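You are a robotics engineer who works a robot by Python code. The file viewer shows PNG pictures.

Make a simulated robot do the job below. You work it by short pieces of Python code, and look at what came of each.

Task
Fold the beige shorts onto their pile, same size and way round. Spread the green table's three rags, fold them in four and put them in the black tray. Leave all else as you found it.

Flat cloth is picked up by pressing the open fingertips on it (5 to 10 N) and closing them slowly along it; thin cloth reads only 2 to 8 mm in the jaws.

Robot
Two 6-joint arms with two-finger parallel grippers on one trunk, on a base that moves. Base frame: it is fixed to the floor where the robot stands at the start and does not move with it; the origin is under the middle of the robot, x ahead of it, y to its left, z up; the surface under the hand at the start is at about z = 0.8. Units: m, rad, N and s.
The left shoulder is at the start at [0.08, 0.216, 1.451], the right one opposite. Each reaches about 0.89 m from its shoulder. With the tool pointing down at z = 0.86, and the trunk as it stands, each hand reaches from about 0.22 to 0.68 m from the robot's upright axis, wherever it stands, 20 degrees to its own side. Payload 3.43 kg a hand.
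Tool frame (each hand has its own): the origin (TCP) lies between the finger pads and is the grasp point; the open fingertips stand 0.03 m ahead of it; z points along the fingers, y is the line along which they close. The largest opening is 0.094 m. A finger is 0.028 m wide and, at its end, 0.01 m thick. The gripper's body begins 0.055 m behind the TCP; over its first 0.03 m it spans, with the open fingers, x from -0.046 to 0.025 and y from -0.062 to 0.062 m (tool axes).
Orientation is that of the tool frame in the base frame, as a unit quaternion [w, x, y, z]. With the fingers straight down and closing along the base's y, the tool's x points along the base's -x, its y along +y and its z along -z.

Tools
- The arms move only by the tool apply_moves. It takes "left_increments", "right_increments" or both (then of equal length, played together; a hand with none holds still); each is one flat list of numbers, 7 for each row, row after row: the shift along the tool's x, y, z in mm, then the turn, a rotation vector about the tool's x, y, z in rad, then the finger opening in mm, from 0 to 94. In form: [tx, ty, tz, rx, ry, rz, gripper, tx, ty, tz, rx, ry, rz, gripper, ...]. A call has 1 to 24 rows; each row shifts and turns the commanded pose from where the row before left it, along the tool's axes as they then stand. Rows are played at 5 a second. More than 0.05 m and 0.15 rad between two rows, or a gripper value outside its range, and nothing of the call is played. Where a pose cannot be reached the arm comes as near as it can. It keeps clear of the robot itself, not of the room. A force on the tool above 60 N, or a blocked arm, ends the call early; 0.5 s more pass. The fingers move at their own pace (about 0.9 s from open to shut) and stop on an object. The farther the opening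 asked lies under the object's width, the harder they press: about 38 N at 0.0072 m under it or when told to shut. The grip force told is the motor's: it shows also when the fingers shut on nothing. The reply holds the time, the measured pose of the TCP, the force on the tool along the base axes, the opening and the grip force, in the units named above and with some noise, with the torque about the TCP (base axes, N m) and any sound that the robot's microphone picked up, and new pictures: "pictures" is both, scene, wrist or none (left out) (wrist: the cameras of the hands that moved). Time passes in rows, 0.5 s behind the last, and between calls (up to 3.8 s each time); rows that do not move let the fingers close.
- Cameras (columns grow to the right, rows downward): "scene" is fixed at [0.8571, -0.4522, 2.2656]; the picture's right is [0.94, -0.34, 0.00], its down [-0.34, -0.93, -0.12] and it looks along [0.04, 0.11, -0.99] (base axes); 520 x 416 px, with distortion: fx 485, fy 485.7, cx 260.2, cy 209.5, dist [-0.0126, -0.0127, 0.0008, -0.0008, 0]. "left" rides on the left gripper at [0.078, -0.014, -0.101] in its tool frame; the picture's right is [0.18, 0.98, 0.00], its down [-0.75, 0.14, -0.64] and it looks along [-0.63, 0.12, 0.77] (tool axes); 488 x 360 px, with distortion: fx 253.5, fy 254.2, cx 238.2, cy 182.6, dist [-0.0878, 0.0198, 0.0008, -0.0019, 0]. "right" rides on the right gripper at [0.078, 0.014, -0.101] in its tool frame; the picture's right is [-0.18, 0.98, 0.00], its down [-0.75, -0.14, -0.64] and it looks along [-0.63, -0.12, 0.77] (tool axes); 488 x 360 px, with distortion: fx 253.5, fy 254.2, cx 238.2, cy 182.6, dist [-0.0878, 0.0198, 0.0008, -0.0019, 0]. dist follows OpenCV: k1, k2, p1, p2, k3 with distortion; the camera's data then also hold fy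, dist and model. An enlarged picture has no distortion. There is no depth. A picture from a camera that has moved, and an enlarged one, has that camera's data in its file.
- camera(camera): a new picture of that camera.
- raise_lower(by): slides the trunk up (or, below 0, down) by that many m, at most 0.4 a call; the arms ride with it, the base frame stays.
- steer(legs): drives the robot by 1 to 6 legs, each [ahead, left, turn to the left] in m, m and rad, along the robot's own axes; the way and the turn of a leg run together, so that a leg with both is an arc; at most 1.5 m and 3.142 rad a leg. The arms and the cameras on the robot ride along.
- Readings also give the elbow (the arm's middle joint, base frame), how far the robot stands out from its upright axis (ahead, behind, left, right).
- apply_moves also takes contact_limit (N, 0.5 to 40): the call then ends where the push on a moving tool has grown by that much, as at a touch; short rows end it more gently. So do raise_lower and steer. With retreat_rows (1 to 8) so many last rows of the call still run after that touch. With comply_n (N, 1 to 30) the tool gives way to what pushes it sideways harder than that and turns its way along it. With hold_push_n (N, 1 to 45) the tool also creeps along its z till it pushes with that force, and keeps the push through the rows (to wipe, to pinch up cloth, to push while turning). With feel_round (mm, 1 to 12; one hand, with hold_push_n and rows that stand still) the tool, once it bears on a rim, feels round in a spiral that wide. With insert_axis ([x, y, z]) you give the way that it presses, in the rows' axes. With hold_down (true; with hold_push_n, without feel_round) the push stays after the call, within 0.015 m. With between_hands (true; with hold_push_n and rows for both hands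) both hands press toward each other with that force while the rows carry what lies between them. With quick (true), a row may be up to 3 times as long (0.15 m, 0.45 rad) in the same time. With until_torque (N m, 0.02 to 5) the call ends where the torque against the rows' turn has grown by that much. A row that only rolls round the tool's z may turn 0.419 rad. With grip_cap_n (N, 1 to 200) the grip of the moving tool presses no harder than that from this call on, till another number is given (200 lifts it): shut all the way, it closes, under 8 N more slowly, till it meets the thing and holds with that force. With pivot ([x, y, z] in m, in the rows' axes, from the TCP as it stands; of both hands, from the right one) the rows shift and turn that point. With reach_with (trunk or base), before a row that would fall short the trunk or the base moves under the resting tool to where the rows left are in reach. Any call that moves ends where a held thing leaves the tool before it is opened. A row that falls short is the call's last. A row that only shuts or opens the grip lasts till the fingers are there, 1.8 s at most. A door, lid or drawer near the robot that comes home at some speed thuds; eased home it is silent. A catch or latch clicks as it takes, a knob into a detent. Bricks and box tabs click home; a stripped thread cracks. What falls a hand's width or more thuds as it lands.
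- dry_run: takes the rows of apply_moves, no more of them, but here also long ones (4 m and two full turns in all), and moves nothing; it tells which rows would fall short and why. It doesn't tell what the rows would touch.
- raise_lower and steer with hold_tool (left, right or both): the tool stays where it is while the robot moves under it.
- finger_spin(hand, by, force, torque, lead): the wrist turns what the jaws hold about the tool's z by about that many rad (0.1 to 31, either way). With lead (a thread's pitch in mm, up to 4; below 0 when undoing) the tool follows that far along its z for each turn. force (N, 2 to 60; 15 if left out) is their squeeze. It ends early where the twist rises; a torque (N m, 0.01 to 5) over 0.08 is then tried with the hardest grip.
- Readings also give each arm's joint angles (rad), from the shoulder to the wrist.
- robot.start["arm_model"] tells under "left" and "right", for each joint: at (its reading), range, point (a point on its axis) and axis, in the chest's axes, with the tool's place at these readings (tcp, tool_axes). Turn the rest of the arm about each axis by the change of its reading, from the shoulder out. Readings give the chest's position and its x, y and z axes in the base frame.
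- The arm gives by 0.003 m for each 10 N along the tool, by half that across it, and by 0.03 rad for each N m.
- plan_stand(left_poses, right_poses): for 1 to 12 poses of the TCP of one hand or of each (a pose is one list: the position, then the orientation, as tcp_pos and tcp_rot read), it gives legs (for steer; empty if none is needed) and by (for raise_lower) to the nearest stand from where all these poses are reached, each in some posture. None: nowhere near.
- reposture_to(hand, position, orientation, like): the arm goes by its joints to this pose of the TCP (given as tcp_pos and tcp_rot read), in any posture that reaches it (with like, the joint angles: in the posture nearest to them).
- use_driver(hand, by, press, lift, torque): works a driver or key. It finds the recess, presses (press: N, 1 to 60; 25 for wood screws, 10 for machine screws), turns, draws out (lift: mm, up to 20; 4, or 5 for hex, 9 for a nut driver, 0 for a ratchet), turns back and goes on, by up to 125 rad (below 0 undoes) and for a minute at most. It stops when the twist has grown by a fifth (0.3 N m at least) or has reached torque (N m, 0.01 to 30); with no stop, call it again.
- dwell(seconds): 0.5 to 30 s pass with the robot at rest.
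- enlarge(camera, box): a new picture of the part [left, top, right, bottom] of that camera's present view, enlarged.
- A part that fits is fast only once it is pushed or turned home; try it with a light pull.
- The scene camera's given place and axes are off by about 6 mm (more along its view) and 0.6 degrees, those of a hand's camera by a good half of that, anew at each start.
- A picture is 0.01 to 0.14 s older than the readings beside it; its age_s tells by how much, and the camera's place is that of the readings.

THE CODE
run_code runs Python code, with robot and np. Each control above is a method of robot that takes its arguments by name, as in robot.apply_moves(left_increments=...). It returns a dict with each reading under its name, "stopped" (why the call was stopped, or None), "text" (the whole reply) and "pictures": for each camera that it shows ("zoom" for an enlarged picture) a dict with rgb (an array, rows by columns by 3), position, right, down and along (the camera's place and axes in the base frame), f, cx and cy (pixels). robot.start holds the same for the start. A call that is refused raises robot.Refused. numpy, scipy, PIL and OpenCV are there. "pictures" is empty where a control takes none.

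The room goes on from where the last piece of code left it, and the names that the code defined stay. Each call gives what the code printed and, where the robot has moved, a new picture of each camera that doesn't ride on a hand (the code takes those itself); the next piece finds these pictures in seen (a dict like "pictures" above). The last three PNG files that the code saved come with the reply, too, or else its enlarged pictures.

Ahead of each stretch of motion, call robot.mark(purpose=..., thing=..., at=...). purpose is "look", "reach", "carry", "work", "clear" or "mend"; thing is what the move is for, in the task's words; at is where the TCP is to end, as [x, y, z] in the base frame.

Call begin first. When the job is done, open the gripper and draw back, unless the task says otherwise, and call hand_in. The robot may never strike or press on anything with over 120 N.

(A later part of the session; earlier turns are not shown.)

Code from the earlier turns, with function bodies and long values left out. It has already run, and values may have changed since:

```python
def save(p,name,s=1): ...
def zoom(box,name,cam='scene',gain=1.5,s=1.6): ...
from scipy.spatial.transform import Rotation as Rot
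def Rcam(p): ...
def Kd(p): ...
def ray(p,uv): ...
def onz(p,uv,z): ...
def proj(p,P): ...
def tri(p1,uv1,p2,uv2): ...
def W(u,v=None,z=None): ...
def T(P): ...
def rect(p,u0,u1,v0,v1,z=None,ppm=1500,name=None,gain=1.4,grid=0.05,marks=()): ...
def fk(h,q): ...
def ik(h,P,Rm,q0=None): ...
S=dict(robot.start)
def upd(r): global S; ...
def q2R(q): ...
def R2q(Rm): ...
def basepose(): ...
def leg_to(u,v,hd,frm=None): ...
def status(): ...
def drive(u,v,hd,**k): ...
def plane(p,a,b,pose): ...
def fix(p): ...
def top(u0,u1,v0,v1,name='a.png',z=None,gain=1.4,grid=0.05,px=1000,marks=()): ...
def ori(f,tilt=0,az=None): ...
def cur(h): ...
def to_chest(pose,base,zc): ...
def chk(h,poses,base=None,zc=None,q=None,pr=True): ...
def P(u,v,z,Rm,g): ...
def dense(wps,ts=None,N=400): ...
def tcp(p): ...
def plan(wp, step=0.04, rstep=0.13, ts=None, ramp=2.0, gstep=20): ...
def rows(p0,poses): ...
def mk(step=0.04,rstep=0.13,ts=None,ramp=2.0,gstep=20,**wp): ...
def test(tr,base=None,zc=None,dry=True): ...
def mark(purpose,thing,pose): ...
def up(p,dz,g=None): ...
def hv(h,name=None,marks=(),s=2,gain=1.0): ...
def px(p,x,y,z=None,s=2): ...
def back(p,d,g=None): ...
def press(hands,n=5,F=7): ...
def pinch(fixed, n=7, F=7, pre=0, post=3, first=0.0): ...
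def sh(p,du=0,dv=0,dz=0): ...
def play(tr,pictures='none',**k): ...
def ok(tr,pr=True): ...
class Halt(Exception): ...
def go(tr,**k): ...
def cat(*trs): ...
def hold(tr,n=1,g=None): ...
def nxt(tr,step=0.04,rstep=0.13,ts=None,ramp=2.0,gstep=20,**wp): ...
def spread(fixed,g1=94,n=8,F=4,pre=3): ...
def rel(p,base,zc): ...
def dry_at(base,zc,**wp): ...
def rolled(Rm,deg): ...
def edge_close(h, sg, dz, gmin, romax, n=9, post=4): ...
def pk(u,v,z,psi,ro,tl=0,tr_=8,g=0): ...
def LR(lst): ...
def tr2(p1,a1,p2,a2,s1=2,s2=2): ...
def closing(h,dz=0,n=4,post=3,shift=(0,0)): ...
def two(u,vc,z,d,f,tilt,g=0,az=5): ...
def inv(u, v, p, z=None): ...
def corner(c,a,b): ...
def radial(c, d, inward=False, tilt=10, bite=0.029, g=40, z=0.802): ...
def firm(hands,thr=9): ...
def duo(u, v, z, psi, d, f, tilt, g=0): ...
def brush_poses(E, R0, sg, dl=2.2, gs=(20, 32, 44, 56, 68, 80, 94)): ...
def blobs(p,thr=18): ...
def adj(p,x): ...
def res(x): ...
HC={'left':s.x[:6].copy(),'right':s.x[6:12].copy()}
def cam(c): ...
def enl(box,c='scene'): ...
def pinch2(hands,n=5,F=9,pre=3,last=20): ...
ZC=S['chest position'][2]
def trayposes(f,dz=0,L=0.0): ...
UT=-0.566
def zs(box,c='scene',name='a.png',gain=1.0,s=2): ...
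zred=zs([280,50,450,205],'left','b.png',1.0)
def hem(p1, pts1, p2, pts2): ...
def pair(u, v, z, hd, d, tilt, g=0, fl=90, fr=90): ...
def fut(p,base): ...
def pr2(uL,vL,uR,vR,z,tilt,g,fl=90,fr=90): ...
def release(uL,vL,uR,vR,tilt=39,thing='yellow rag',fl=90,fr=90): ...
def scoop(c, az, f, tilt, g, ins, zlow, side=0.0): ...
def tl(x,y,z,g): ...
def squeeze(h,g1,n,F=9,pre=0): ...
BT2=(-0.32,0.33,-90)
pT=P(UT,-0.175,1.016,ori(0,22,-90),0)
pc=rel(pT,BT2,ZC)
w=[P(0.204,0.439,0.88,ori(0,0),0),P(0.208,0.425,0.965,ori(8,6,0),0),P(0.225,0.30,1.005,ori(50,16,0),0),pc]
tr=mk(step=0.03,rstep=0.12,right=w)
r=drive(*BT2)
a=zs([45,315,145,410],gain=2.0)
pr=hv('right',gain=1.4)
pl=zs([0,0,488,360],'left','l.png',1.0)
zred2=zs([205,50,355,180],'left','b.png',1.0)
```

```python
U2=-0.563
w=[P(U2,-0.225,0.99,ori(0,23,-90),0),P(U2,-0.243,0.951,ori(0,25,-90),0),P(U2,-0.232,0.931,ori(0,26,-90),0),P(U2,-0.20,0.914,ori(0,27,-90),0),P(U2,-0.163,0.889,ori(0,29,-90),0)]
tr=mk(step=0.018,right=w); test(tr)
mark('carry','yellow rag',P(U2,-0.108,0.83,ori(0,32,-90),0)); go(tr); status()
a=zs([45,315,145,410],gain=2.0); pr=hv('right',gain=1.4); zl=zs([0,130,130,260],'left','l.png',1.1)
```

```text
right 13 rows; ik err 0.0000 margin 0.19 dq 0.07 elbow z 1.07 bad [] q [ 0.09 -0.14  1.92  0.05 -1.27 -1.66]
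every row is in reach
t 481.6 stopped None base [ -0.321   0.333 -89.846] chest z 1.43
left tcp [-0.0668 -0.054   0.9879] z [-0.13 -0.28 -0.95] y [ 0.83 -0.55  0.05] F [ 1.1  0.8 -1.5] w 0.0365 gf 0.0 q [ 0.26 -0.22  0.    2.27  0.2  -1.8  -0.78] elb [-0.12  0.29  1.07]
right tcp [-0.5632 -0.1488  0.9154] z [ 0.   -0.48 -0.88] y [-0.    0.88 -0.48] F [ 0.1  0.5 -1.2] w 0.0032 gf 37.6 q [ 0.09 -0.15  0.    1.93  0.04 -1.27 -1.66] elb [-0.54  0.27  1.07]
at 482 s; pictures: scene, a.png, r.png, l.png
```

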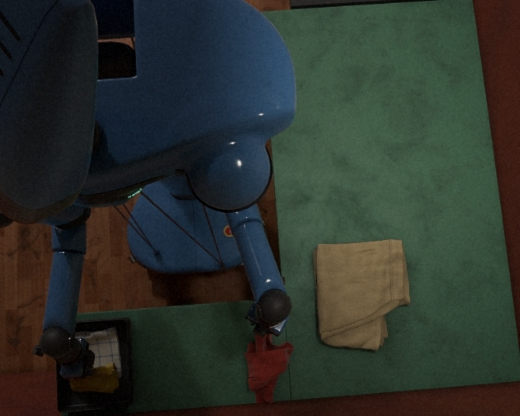

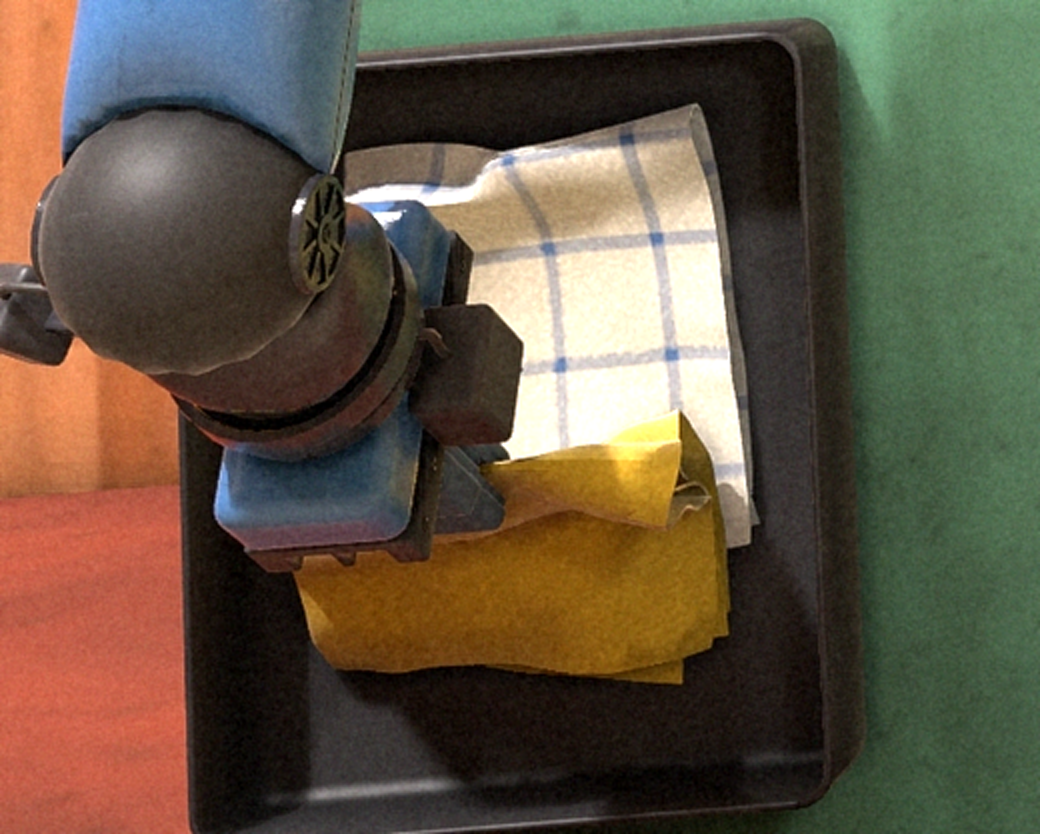

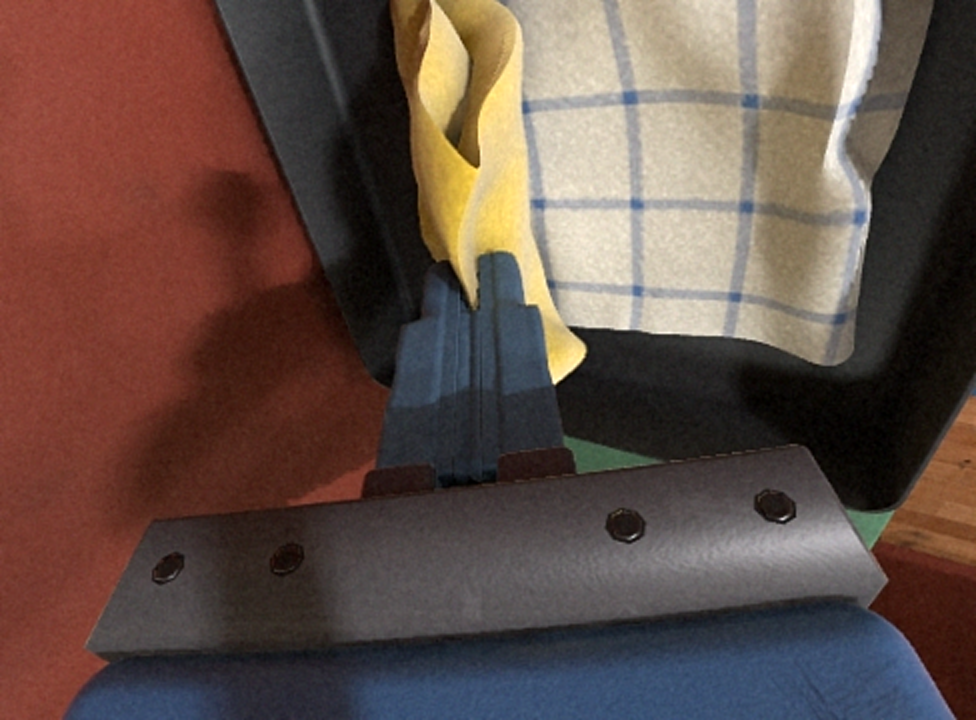

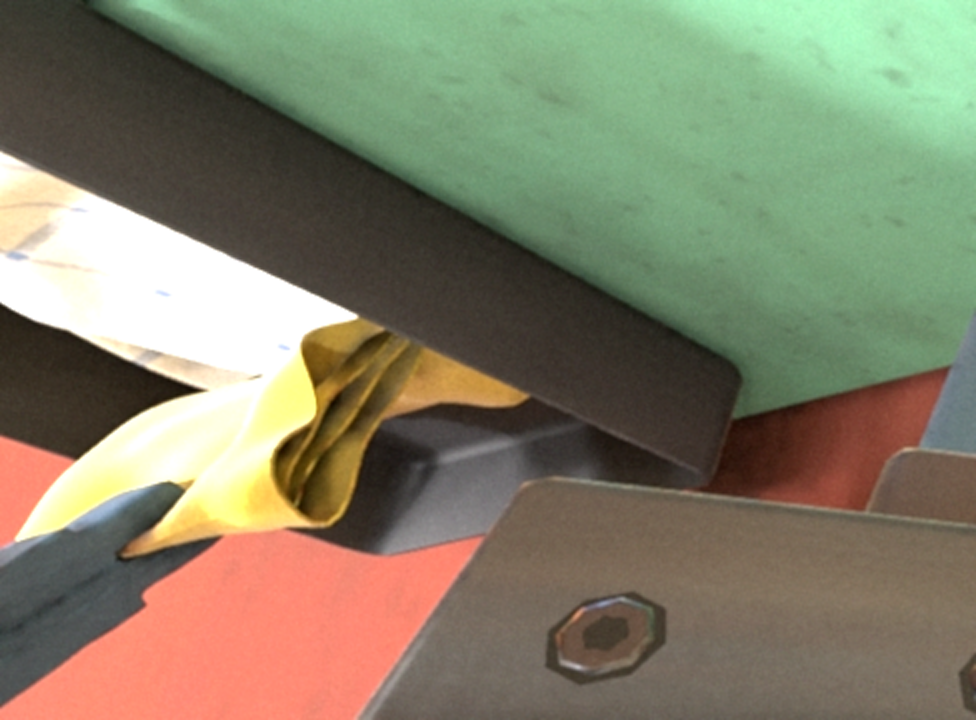

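```python
w=[P(U2,-0.133,0.862,ori(0,32,-90),0),P(U2,-0.115,0.841,ori(0,35,-90),0),P(U2,-0.107,0.829,ori(0,37,-90),0)]
go(mk(step=0.016,right=w)); status()
a=zs([45,315,145,410],gain=2.0); pr=hv('right',gain=1.4)
```

```text
t 483.6 stopped None base [ -0.321   0.333 -89.846] chest z 1.43
left tcp [-0.0668 -0.054   0.9879] z [-0.13 -0.28 -0.95] y [ 0.83 -0.55  0.05] F [ 1.2  0.9 -1.5] w 0.0365 gf 0.0 q [ 0.26 -0.22  0.    2.27  0.2  -1.8  -0.78] elb [-0.12  0.29  1.07]
right tcp [-0.5626 -0.0892  0.8524] z [-0.  -0.6 -0.8] y [-0.   0.8 -0.6] F [-0.2  1.3  0.2] w 0.0032 gf 38.1 q [ 0.11 -0.37  0.    1.86  0.08 -0.85 -1.71] elb [-0.53  0.35  1.08]
at 484 s; pictures: scene, a.png, r.png
```

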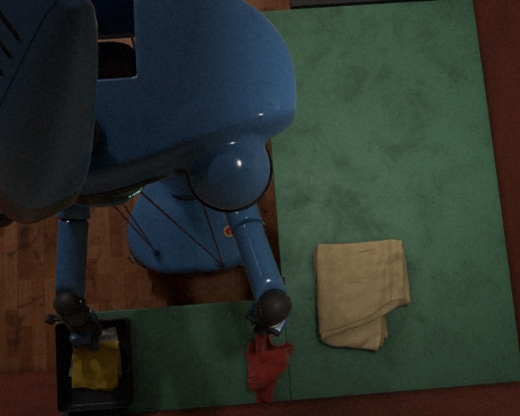

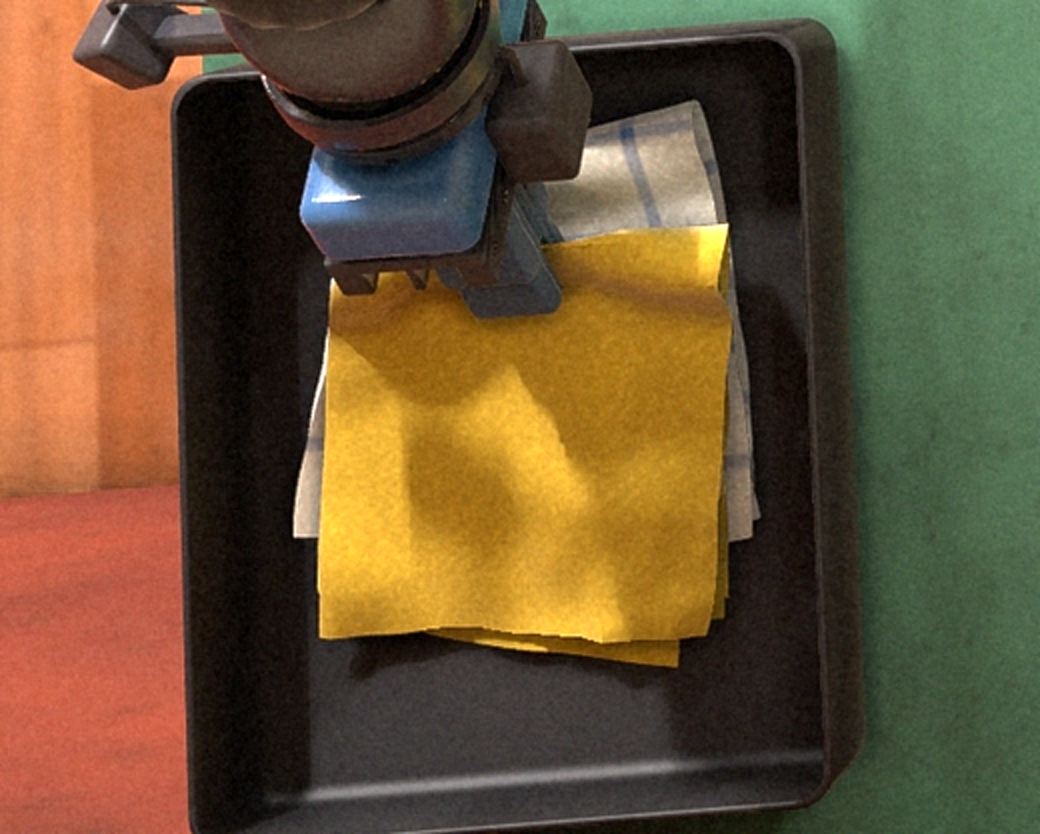

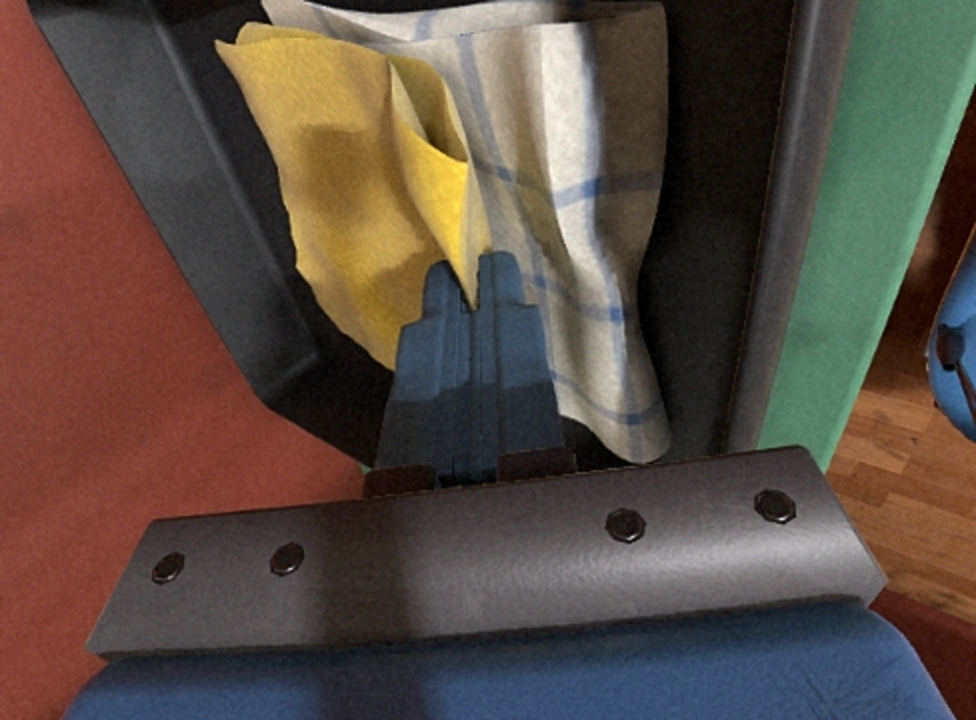

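```python
print('A',tr2(zred2,(170,410),zred,(246,256)))
hem(zred,[(829,254),(790,282),(750,318),(715,365),(703,395),(718,417),(776,196)],zred2,[(470,30),(462,80),(445,130),(440,170),(445,205),(475,250),(515,275),(560,265),(620,240),(690,165),(710,92)])
print('hem from A'); hem(zred2,[(200,413),(240,416),(285,412),(330,398),(400,392),(540,340)],zred,[(246,256),(300,290),(360,327),(430,365),(500,402),(640,452),(753,510)])
print('side'); hem(zred2,[(205,430),(240,458),(265,475),(290,520),(310,570)],zred,[(246,256),(225,305),(190,372),(150,435),(130,470)])
print('small roll',tr2(zred2,(187,255),zred,(325,150)),tr2(zred2,(230,160),zred,(512,95)))
```

```text
A (array([-0.1308, -0.1535,  0.8219]), np.float64(0.0008))
(829, 254) (array([-0.052 , -0.1048,  0.8419]), np.float64(0.0001))
(790, 282) (array([-0.0531, -0.111 ,  0.8419]), np.float64(0.0001))
(750, 318) (array([-0.0518, -0.1189,  0.8411]), np.float64(0.0001))
(715, 365) (array([-0.0036, -0.1402,  0.7978]), np.float64(0.0001))
(703, 395) (array([-0.0087, -0.1442,  0.8073]), np.float64(0.0))
(718, 417) (array([-0.0283, -0.1388,  0.8329]), np.float64(0.0))
(776, 196) (array([-0.0461, -0.1048,  0.8163]), np.float64(0.0001))
hem from A
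(200, 413) (array([-0.1234, -0.1536,  0.8253]), np.float64(0.0001))
(240, 416) (array([-0.1128, -0.1527,  0.8313]), np.float64(0.0001))
(285, 412) (array([-0.1018, -0.1523,  0.8349]), np.float64(0.0002))
(330, 398) (array([-0.0914, -0.153 ,  0.8343]), np.float64(0.0001))
(400, 392) (array([-0.075 , -0.1506,  0.8419]), np.float64(0.0001))
(540, 340) (array([-0.0449, -0.148 ,  0.8425]), np.float64(0.0001))
side
(205, 430) (array([-0.1271, -0.1636,  0.8199]), np.float64(0.0002))
(240, 458) (array([-0.124 , -0.177 ,  0.8185]), np.float64(0.0001))
(265, 475) (array([-0.1216, -0.1868,  0.8165]), np.float64(0.0001))
(290, 520) (array([-0.1212, -0.2023,  0.8191]), np.float64(0.0))
(310, 570) (array([-0.1212, -0.2097,  0.8259]), np.float64(0.008))
small roll (array([-0.1179, -0.1366,  0.7949]), np.float64(0.0038)) (array([-0.0965, -0.1127,  0.8024]), np.float64(0.0019))
at 484 s; pictures: none, as the robot has not moved
```

```python
azA=-65; fA=azA+90
cA=np.array([-0.1308,-0.1535])-0.003*np.array([np.cos(np.radians(fA)),np.sin(np.radians(fA))])
sA0=scoop(cA,azA,fA,48,26,-0.022,0.815); sA1=scoop(cA,azA,fA,48,26,0.015,0.8045)
gB=P(-0.052,-0.116,0.823,ori(-90,12,180),24); gB0=back(gB,0.05,26)
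Rw=[P(U2,-0.107,0.831,ori(0,36,-90),14),P(U2,-0.090,0.841,ori(0,33,-90),20),P(U2+0.005,-0.072,0.872,ori(0,27,-90),26)]
t1=mk(step=0.025,gstep=7,ts=[0,0.2,0.55,1],ramp=1.5,right=Rw)
R2=[P(-0.47,-0.07,0.925,ori(5,28,-85),26),P(-0.27,-0.10,0.895,ori(17,40,-72),26),sA0]
cl=cur('left'); L2=[P(-0.066,-0.075,0.945,ori(-112,14,-130),32),P(-0.058,-0.10,0.91,ori(-98,12,-160),28),gB0]
t2=plan({'left':[cl]+L2,'right':[Rw[-1]]+R2},0.045,0.13)
t3=nxt(t2,left=[gB],right=[sA1])
full=cat({'left':[cl]*len(t1['right']),'right':t1['right']},t2,t3); test(full)
```

```text
left 21 rows; ik err 0.0000 margin 0.11 dq 0.08 elbow z 1.07 bad [] q [ 0.27  0.08  1.55  0.2  -1.68 -0.25]
right 21 rows; ik err 0.0000 margin 0.34 dq 0.18 elbow z 1.07 bad [] q [-0.89  0.28  1.05 -0.59 -0.63 -0.75]
every row is in reach
at 484 s; pictures: scene
```

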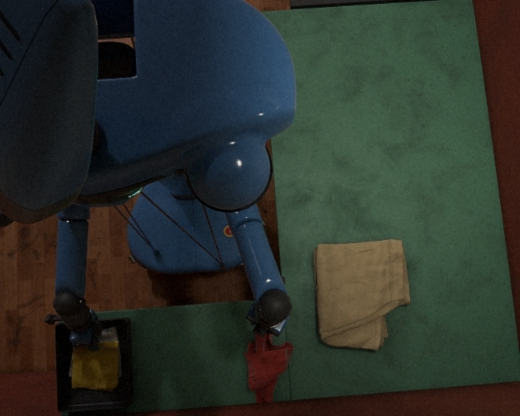

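```python
mark('clear','yellow rag',Rw[-1]); go(t1)
gB=P(-0.0505,-0.116,0.8235,ori(-90,12,180),27); gB0=back(gB,0.045,27); L2[-1]=gB0
t2=mk(step=0.045,left=L2,right=R2); mark('reach','red rag',sA0); go(t2); status()
a=zs([45,315,145,410],gain=2.0); zr=zs([120,30,360,210],'right','r.png',1.4); zl=zs([130,20,350,185],'left','l.png',1.0)
```

```text
t 488.2 stopped None base [ -0.321   0.333 -89.846] chest z 1.43
left tcp [-0.0348 -0.1154  0.8974] z [-0.2  -0.   -0.98] y [ 0.98  0.   -0.2 ] F [1.  1.  0.1] w 0.0264 gf 0.0 q [ 0.3   0.08  0.    1.69  0.2  -1.82 -0.26] elb [-0.09  0.19  1.07]
right tcp [-0.1486 -0.1241  0.8503] z [ 0.31 -0.68 -0.67] y [-0.28  0.61 -0.74] F [-1.   0.6 -0.2] w 0.0244 gf 0.1 q [-0.94  0.17  0.    1.23 -0.59 -0.72 -0.74] elb [-0.46  0.19  1.08]
at 488 s; pictures: scene, a.png, r.png, l.png
```

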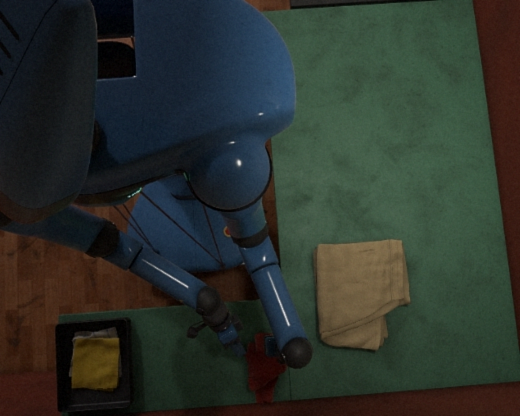

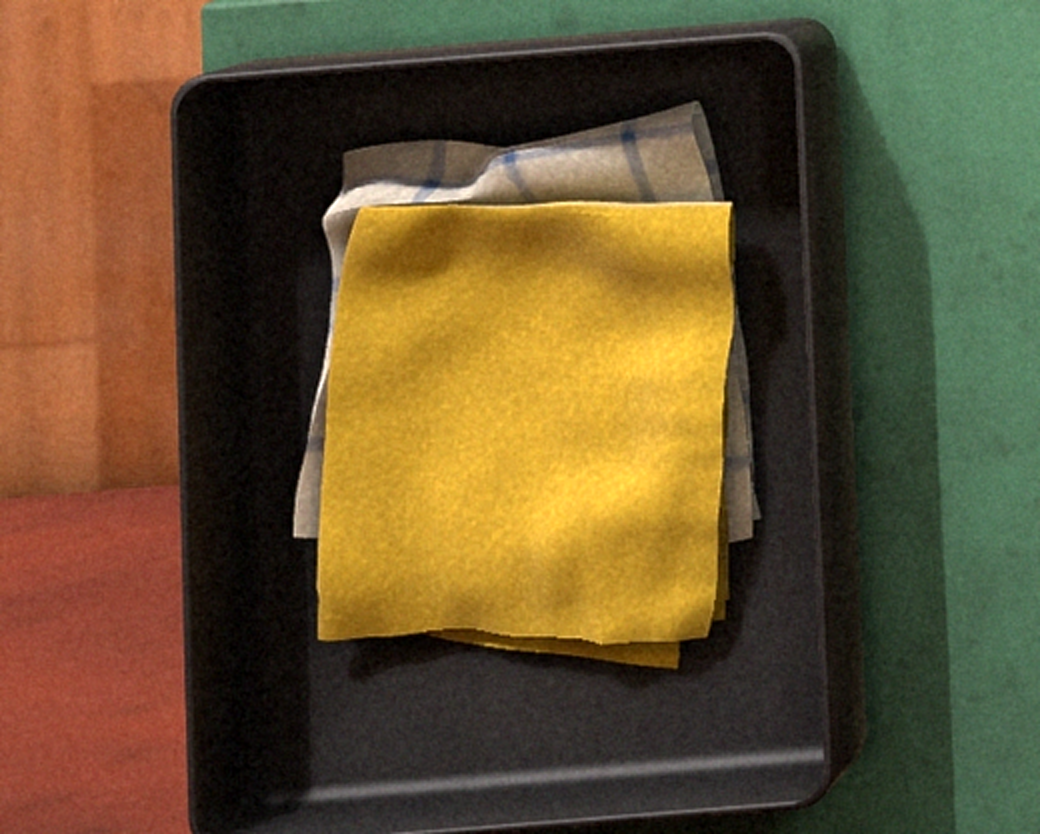

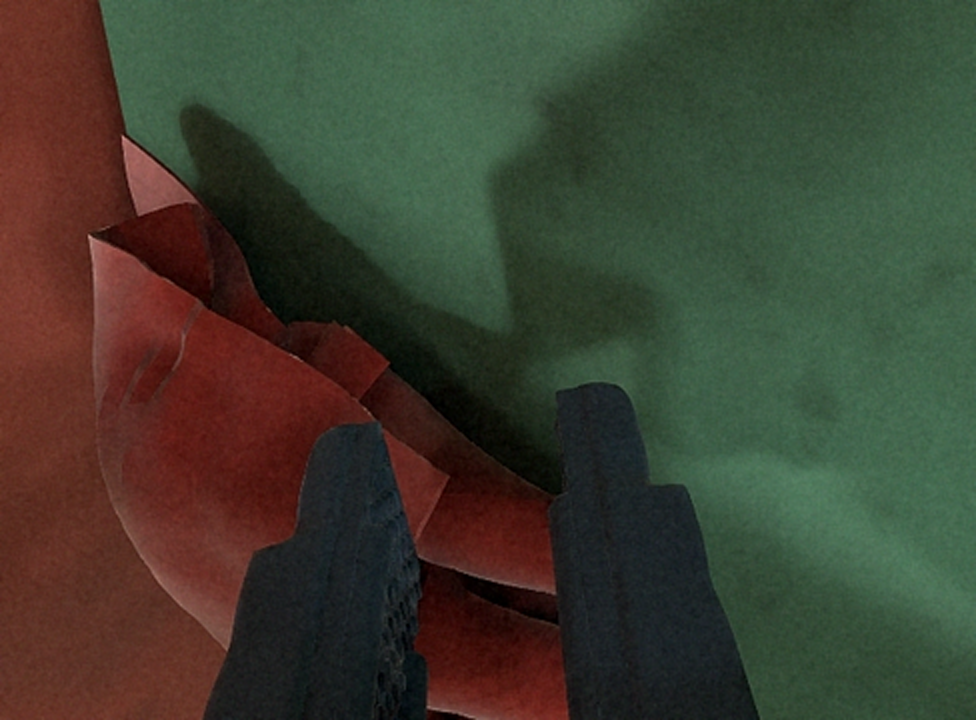

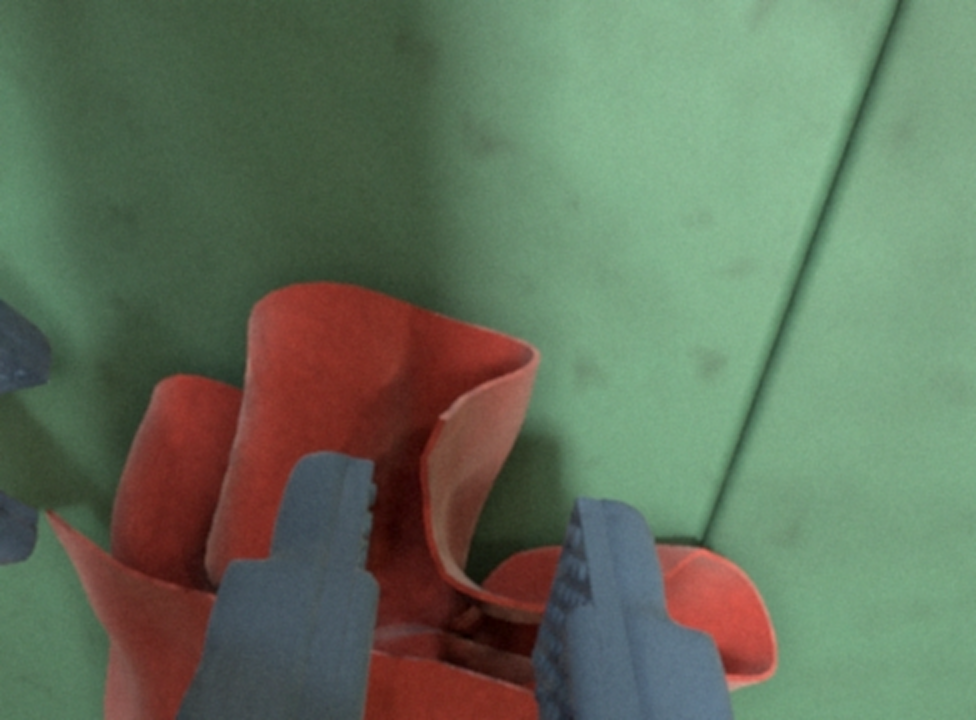

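```python
print('A',tr2(zr,(449,477),zl,(47,511)),px(zr,449,477,0.822))
print('B',tr2(zl,(443,418),zred,(829,254)),px(zl,443,418,0.842))
print('wall',[px(zl,*q,z=0.842).tolist() for q in [(424,460),(428,520),(445,575),(490,600)]])
print('wall foot',px(zl,538,360,0.808),px(zl,500,460,0.81))
print('roll side',px(zr,520,475,0.808),px(zr,440,415,0.808),px(zl,112,540,0.81),px(zl,150,400,0.808))
print('loose corner',px(zr,389,364,0.815))
```

```text
A (array([-0.1318, -0.1551,  0.8236]), np.float64(0.0063)) [-0.1264 -0.1609  0.822 ]
B (array([-0.0518, -0.104 ,  0.841 ]), np.float64(0.002)) [-0.0518 -0.1024  0.842 ]
wall [[-0.0537, -0.11, 0.842], [-0.0515, -0.1202, 0.842], [-0.0471, -0.1295, 0.842], [-0.0387, -0.132, 0.842]]
wall foot [-0.0425 -0.1029  0.808 ] [-0.0452 -0.1223  0.81  ]
roll side [-0.121  -0.1565  0.808 ] [-0.1182 -0.1782  0.808 ] [-0.1242 -0.1637  0.81  ] [-0.1157 -0.13    0.808 ]
loose corner [-0.1296 -0.1855  0.815 ]
at 488 s; pictures: none, as the robot has not moved
```

```python
cr=cur('right'); g=S['right_gripper_width']
for sy in (1,-1):
    for sx in (1,-1):
        X=cr[0]+cr[1]@np.array([sx*0.014,sy*g/2,0]); print(sy,sx,X.round(4),((proj(zl,W(X))[0]+.5)*2-.5).round(),((proj(zr,W(X))[0]+.5)*2-.5).round())
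zl2=zs([60,60,200,190],'left','l.png',1.2)
for sy in (1,-1):
    for sx in (1,-1):
        X=cr[0]+cr[1]@np.array([sx*0.014,sy*g/2,0]); print(sy,sx,((proj(zl2,W(X))[0]+.5)*2-.5).round())
print(HC)
```

```text
1 1 [-0.1555 -0.1427  0.8211] [-70. 434.] [556. 420.]
1 -1 [-0.13   -0.1311  0.8211] [ 47. 412.] [579. 575.]
-1 1 [-0.1487 -0.1576  0.8393] [-83. 552.] [387. 448.]
-1 -1 [-0.1232 -0.146   0.8393] [ 37. 534.] [429. 596.]
1 1 [388. 332.]
1 -1 [536. 303.]
-1 1 [372. 481.]
-1 -1 [523. 458.]
{'left': array([ 0.00373282, -0.00561359,  0.00381957,  0.00643808, -0.00838351,
        0.00228592]), 'right': array([-0.00080671, -0.00745472,  0.00471653,  0.00272867, -0.00020731,
       -0.00157748])}
at 488 s; pictures: l.png
```

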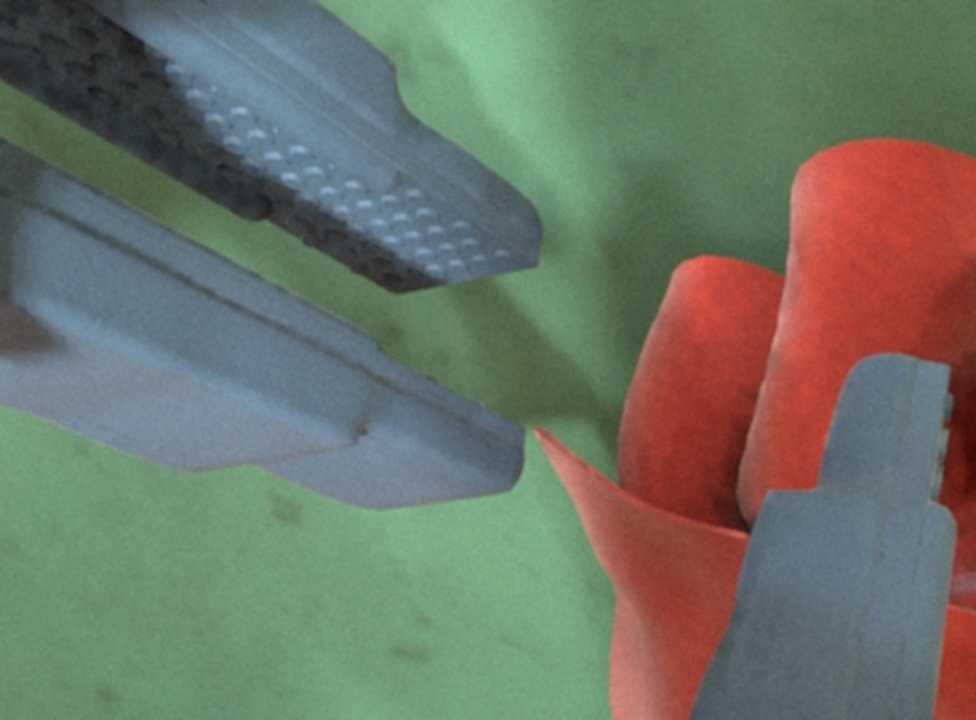

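```python
cA=np.array([-0.130,-0.160])-0.003*np.array([np.cos(np.radians(fA)),np.sin(np.radians(fA))])
def rollh(p,az,deg):
    # roll about the horizontal approach line through the lower finger's inner edge
    y=p[1][:,1]*np.sign(p[1][2,1]); E=p[0]-y*p[2]/2000
    Rr=Rot.from_rotvec(np.radians(deg)*np.array([np.cos(np.radians(az)),np.sin(np.radians(az)),0])).as_matrix()
    return (E+Rr@y*p[2]/2000,Rr@p[1],p[2])
s1=rollh(scoop(cA,azA,fA,48,26,-0.008,0.8095),azA,10); s2=rollh(scoop(cA,azA,fA,48,26,0.014,0.809),azA,10)
print((s2[0]-s2[1][:,1]*-0.013+0.014*s2[1][:,0]).round(4),(s2[0]-s2[1][:,1]*-0.013-0.014*s2[1][:,0]).round(4))
gB=P(-0.0495,-0.1145,0.8245,ori(-90,12,180),27)
tr=mk(step=0.014,ramp=1.5,left=[back(gB,0.02),gB],right=[s1,s2]); mark('reach','red rag',s2); go(tr); status()
zr=zs([120,30,360,210],'right','r.png',1.4); zl=zs([60,40,340,230],'left','l.png',1.1)
```

```text
[-0.1393 -0.1798  0.814 ] [-0.1143 -0.1681  0.8189]
t 489.6 stopped None base [ -0.321   0.333 -89.846] chest z 1.43
left tcp [-0.0433 -0.1154  0.8532] z [-0.21 -0.   -0.98] y [ 0.98 -0.   -0.21] F [0.9 1.5 0.4] w 0.0264 gf 0.0 q [ 0.28  0.07  0.    1.56  0.21 -1.69 -0.27] elb [-0.09  0.19  1.07]
right tcp [-0.1364 -0.1647  0.8454] z [ 0.42 -0.63 -0.66] y [-0.17  0.66 -0.73] F [-1.1  1.3 -0.2] w 0.0244 gf 0.0 q [-0.83  0.25  0.    1.09 -0.37 -0.54 -0.86] elb [-0.45  0.17  1.09]
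at 490 s; pictures: scene, r.png, l.png
```

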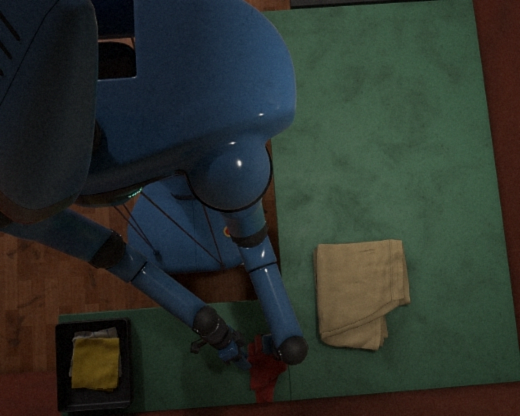

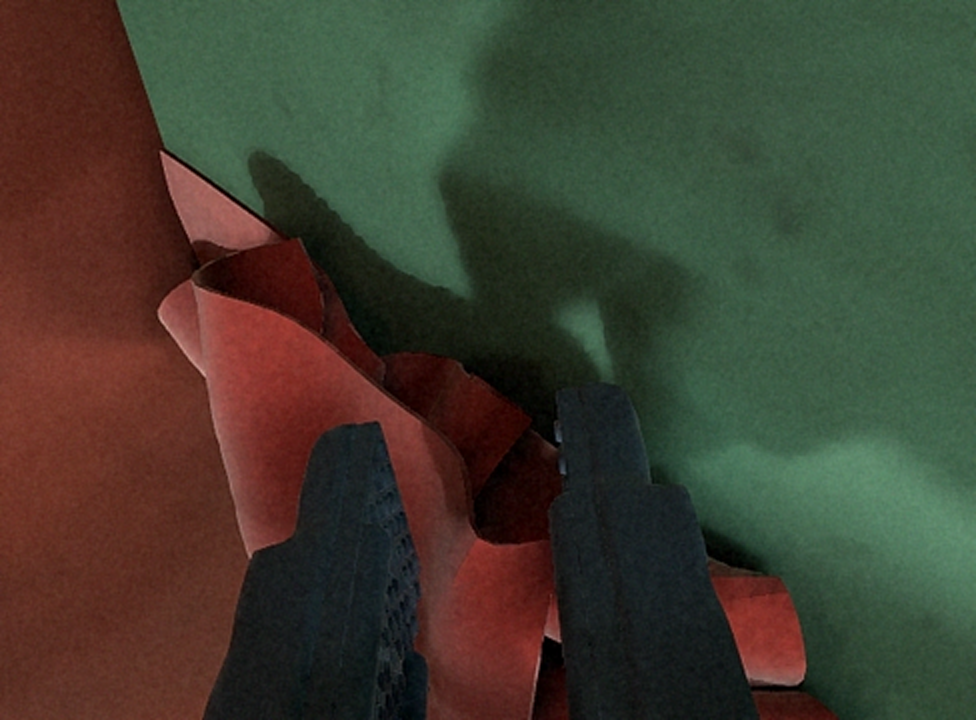

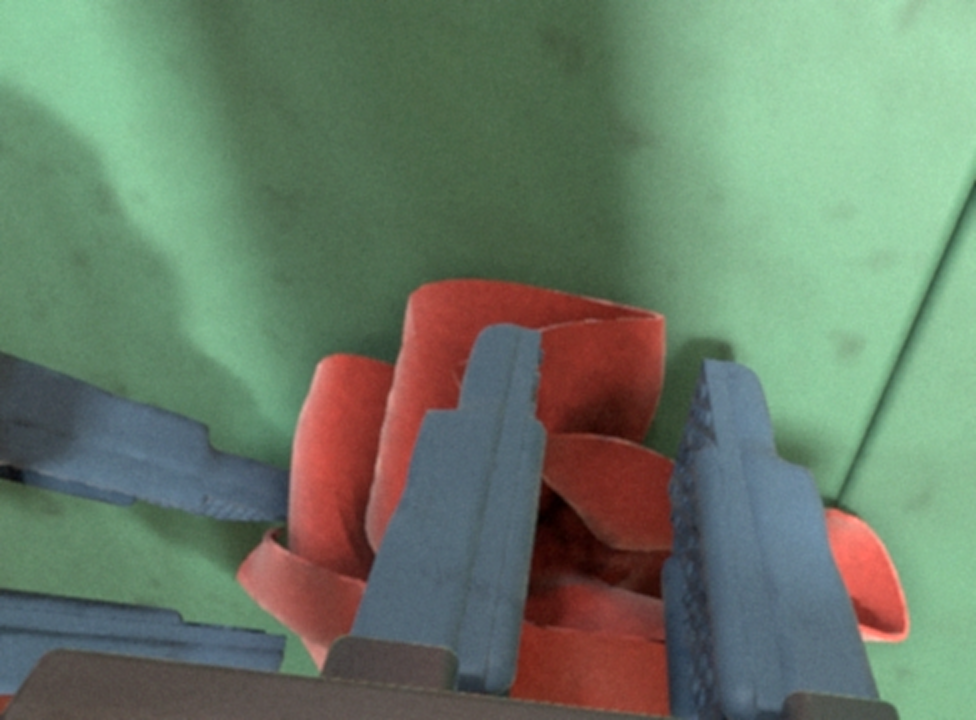

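```python
status()
```

```text
t 489.6 stopped None base [ -0.321   0.333 -89.846] chest z 1.43
left tcp [-0.0433 -0.1154  0.8532] z [-0.21 -0.   -0.98] y [ 0.98 -0.   -0.21] F [0.9 1.5 0.4] w 0.0264 gf 0.0 q [ 0.28  0.07  0.    1.56  0.21 -1.69 -0.27] elb [-0.09  0.19  1.07]
right tcp [-0.1364 -0.1647  0.8454] z [ 0.42 -0.63 -0.66] y [-0.17  0.66 -0.73] F [-1.1  1.3 -0.2] w 0.0244 gf 0.0 q [-0.83  0.25  0.    1.09 -0.37 -0.54 -0.86] elb [-0.45  0.17  1.09]
at 490 s; pictures: none, as the robot has not moved
```

```python
pl=hv('left',gain=1.3); pr=hv('right',gain=1.3)
ps=top(-0.27,0.10,-0.31,0.0,name='a.png',z=0.82,gain=1.8)
print(cur('left'),cur('right'))
```

```text
(array([-0.04965459, -0.11540004,  0.82388679]), array([[ 3.40242779e-04,  9.77107290e-01, -2.12746865e-01],
       [ 9.99999348e-01, -5.64278316e-04, -9.92343169e-04],
       [-1.08967419e-03, -2.12746389e-01, -9.77106845e-01]]), 27.0) (array([-0.12385485, -0.18346259,  0.82562815]), array([[-0.89257003, -0.17039211,  0.41747488],
       [-0.41831234,  0.65853032, -0.62558181],
       [-0.16832566, -0.73301047, -0.65906155]]), 26.0)
at 490 s; pictures: l.png, r.png, a.png
```

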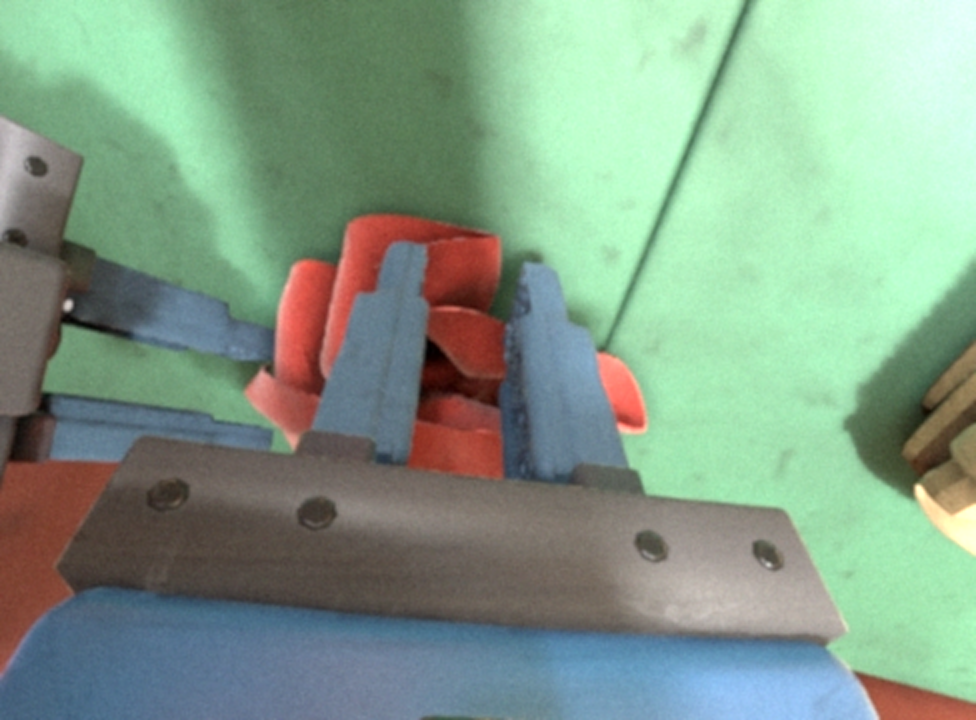

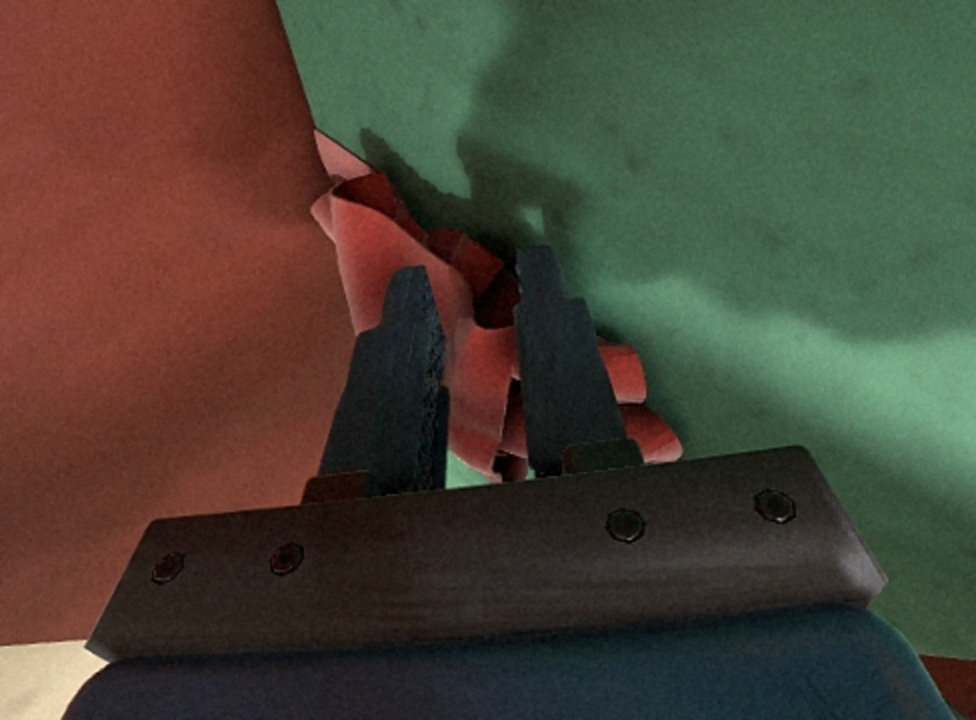

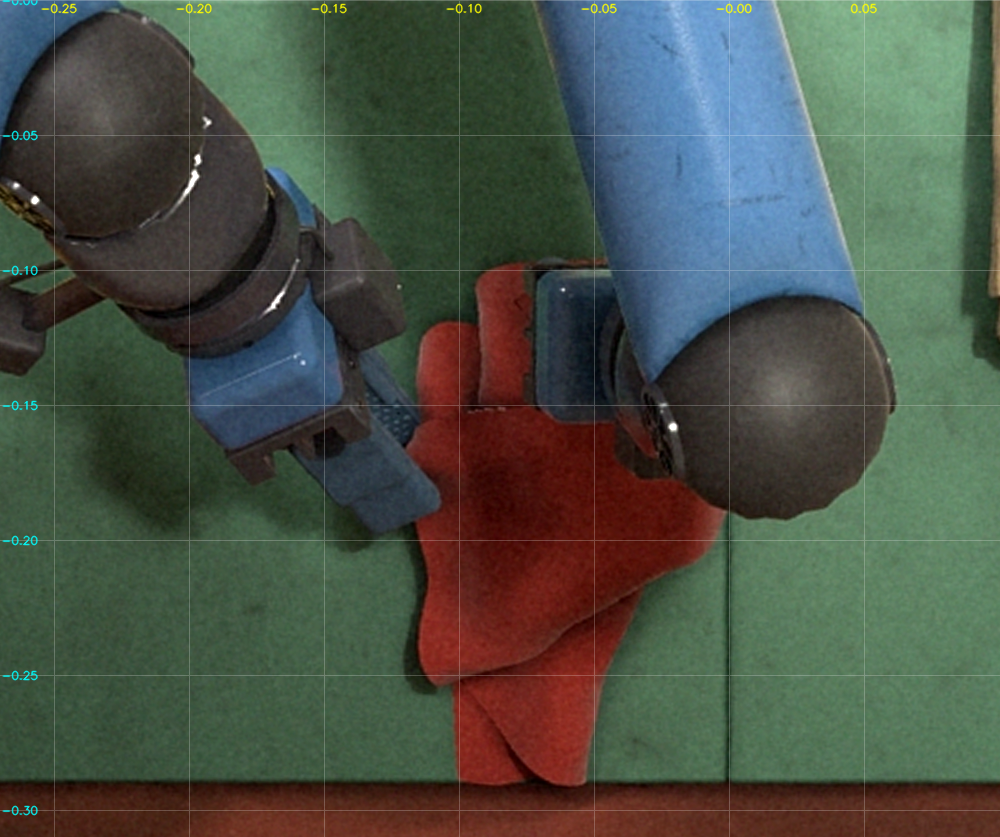

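```python
zl=zs([110,90,290,240],'left','l.png',gain=1.2,s=2)
zr=zs([150,70,330,240],'right','r.png',gain=2.0,s=2)
print(zl['rgb'].shape,zr['rgb'].shape)
```

```text
(360, 488, 3) (360, 488, 3)
at 490 s; pictures: l.png, r.png
```

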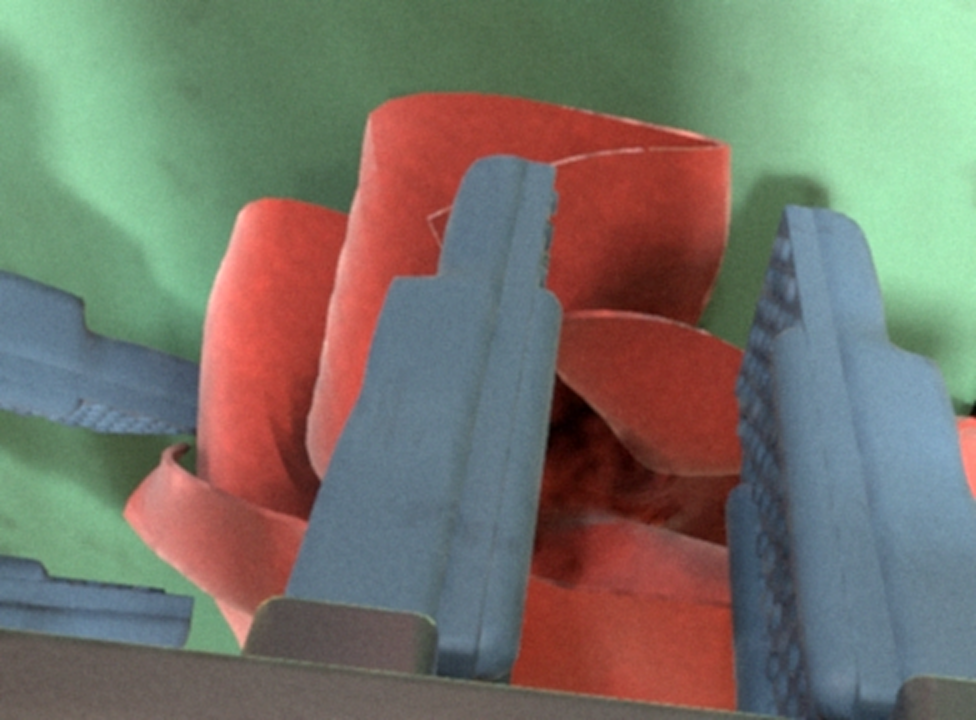

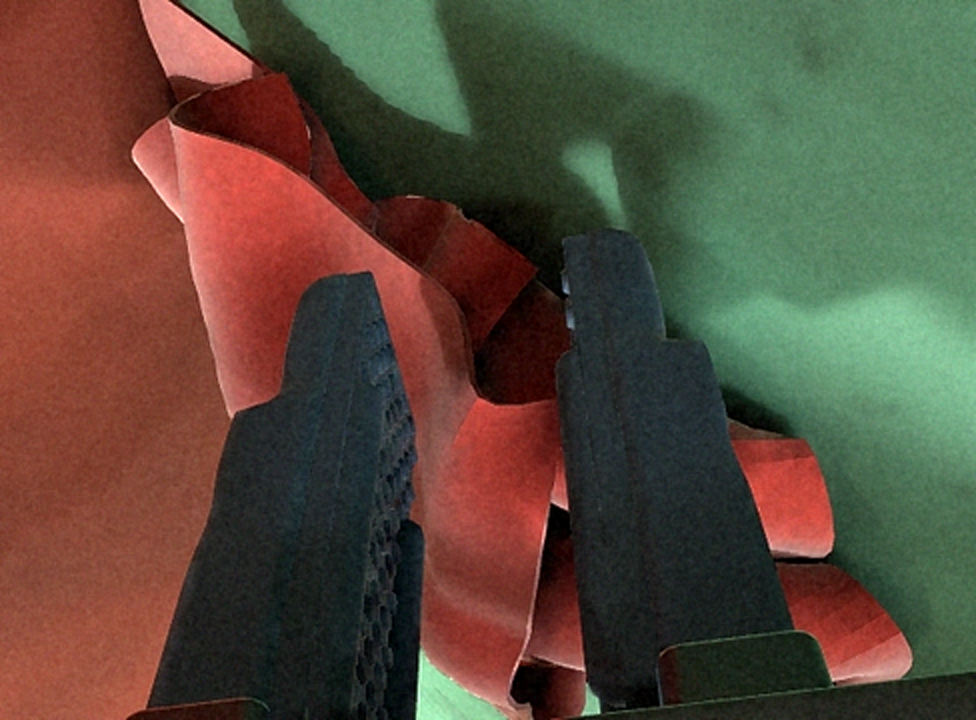

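```python
def toolpt(h,x,y,z):
    c=cur(h); return c[0]+c[1]@np.array([x,y,z])   # z relative to the fingertips
def pj(p,X,s=2): return ((proj(p,W(np.array(X,float)))[0]+.5)*s-.5).round(0)
w=S['right_gripper_width']/2
for sg in (1,-1):
    for x in (-0.014,0.014):
        for z in (0,-0.02):
            X=toolpt('right',x,sg*w,z); print(sg,x,z,X.round(4),pj(zl,X),pj(zr,X))
print('left')
w=S['left_gripper_width']/2
for sg in (1,-1):
    for x in (-0.014,0.014):
        X=toolpt('left',x,sg*w,0); print(sg,x,X.round(4),pj(zl,X),pj(zr,X))
c=cur('right')
def intool(X,h='right'):
    c=cur(h); return (c[1].T@(np.array(X)-c[0])).round(4)
# hem of A toward +u in left: (175,447),(200,478),(250,500),(305,517); in right: (553,505),(540,600),(525,660),(512,700)
for q in [(178,447),(165,455),(200,478),(250,500),(305,517)]:
    pts2=np.array([(565,405),(556,470),(548,520),(540,600),(525,660),(512,700)],float); d=np.concatenate([np.linspace(a,b,20,endpoint=False) for a,b in zip(pts2,pts2[1:])])
    best=min((tr2(zl,q,zr,x)+(x,) for x in d),key=lambda t:t[1]); print(q,best,intool(best[0]))
for q in [(128,510),(150,470),(165,452),(200,590)]:
    pts2=np.array([(565,402),(500,403),(478,395),(465,320),(430,280),(375,235)],float); d=np.concatenate([np.linspace(a,b,20,endpoint=False) for a,b in zip(pts2,pts2[1:])])
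    best=min((tr2(zl,q,zr,x)+(x,) for x in d),key=lambda t:t[1]); print(q,best,intool(best[0]))
```

```text
1 -0.014 0 [-0.1134 -0.1696  0.819 ] [220. 474.] [588. 437.]
1 -0.014 -0.02 [-0.1218 -0.1571  0.8322] [113. 450.] [600. 529.]
1 0.014 0 [-0.1384 -0.1813  0.8143] [101. 468.] [563. 269.]
1 0.014 -0.02 [-0.1468 -0.1688  0.8275] [-10. 445.] [573. 353.]
-1 -0.014 0 [-0.1093 -0.1856  0.8369] [193. 628.] [426. 460.]
-1 -0.014 -0.02 [-0.1176 -0.1731  0.8501] [ 81. 619.] [420. 553.]
-1 0.014 0 [-0.1343 -0.1974  0.8322] [ 73. 611.] [381. 299.]
-1 0.014 -0.02 [-0.1426 -0.1848  0.8454] [-42. 602.] [368. 385.]
left
1 -0.014 [-0.0368 -0.1294  0.8211] [733. 418.] [695. 744.]
1 0.014 [-0.0368 -0.1014  0.8211] [782. 235.] [808. 846.]
-1 -0.014 [-0.0626 -0.1294  0.8267] [535. 389.] [702. 738.]
-1 0.014 [-0.0625 -0.1014  0.8267] [560. 199.] [832. 853.]
(178, 447) (array([-0.1215, -0.1709,  0.8189]), np.float64(0.0062), array([565., 405.])) [-0.0062  0.0128 -0.0024]
(165, 455) (array([-0.1228, -0.1711,  0.8202]), np.float64(0.0046), array([565., 405.])) [-0.0052  0.0119 -0.0037]
(200, 478) (array([-0.1176, -0.1736,  0.8186]), np.float64(0.0019), array([565., 405.])) [-0.0085  0.0106  0.0011]
(250, 500) (array([-0.11  , -0.1761,  0.8166]), np.float64(0.0), array([564.1, 411.5])) [-0.0139  0.0091  0.0071]
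(305, 517) (array([-0.1   , -0.1755,  0.8174]), np.float64(0.0), array([559.15, 447.25])) [-0.0232  0.0072  0.0104]
(128, 510) (array([-0.1255, -0.1756,  0.8263]), np.float64(0.0002), array([529.25, 402.55])) [-0.0019  0.005  -0.006 ]
(150, 470) (array([-0.1244, -0.1719,  0.8215]), np.float64(0.0018), array([565., 402.])) [-0.0037  0.0107 -0.0047]
(165, 452) (array([-0.1231, -0.1711,  0.8198]), np.float64(0.005), array([565., 402.])) [-0.0049  0.0123 -0.0036]
(200, 590) (array([-0.1194, -0.1995,  0.8188]), np.float64(0.0001), array([444., 296.])) [ 0.0039 -0.0063  0.0164]
at 490 s; pictures: none, as the robot has not moved
```

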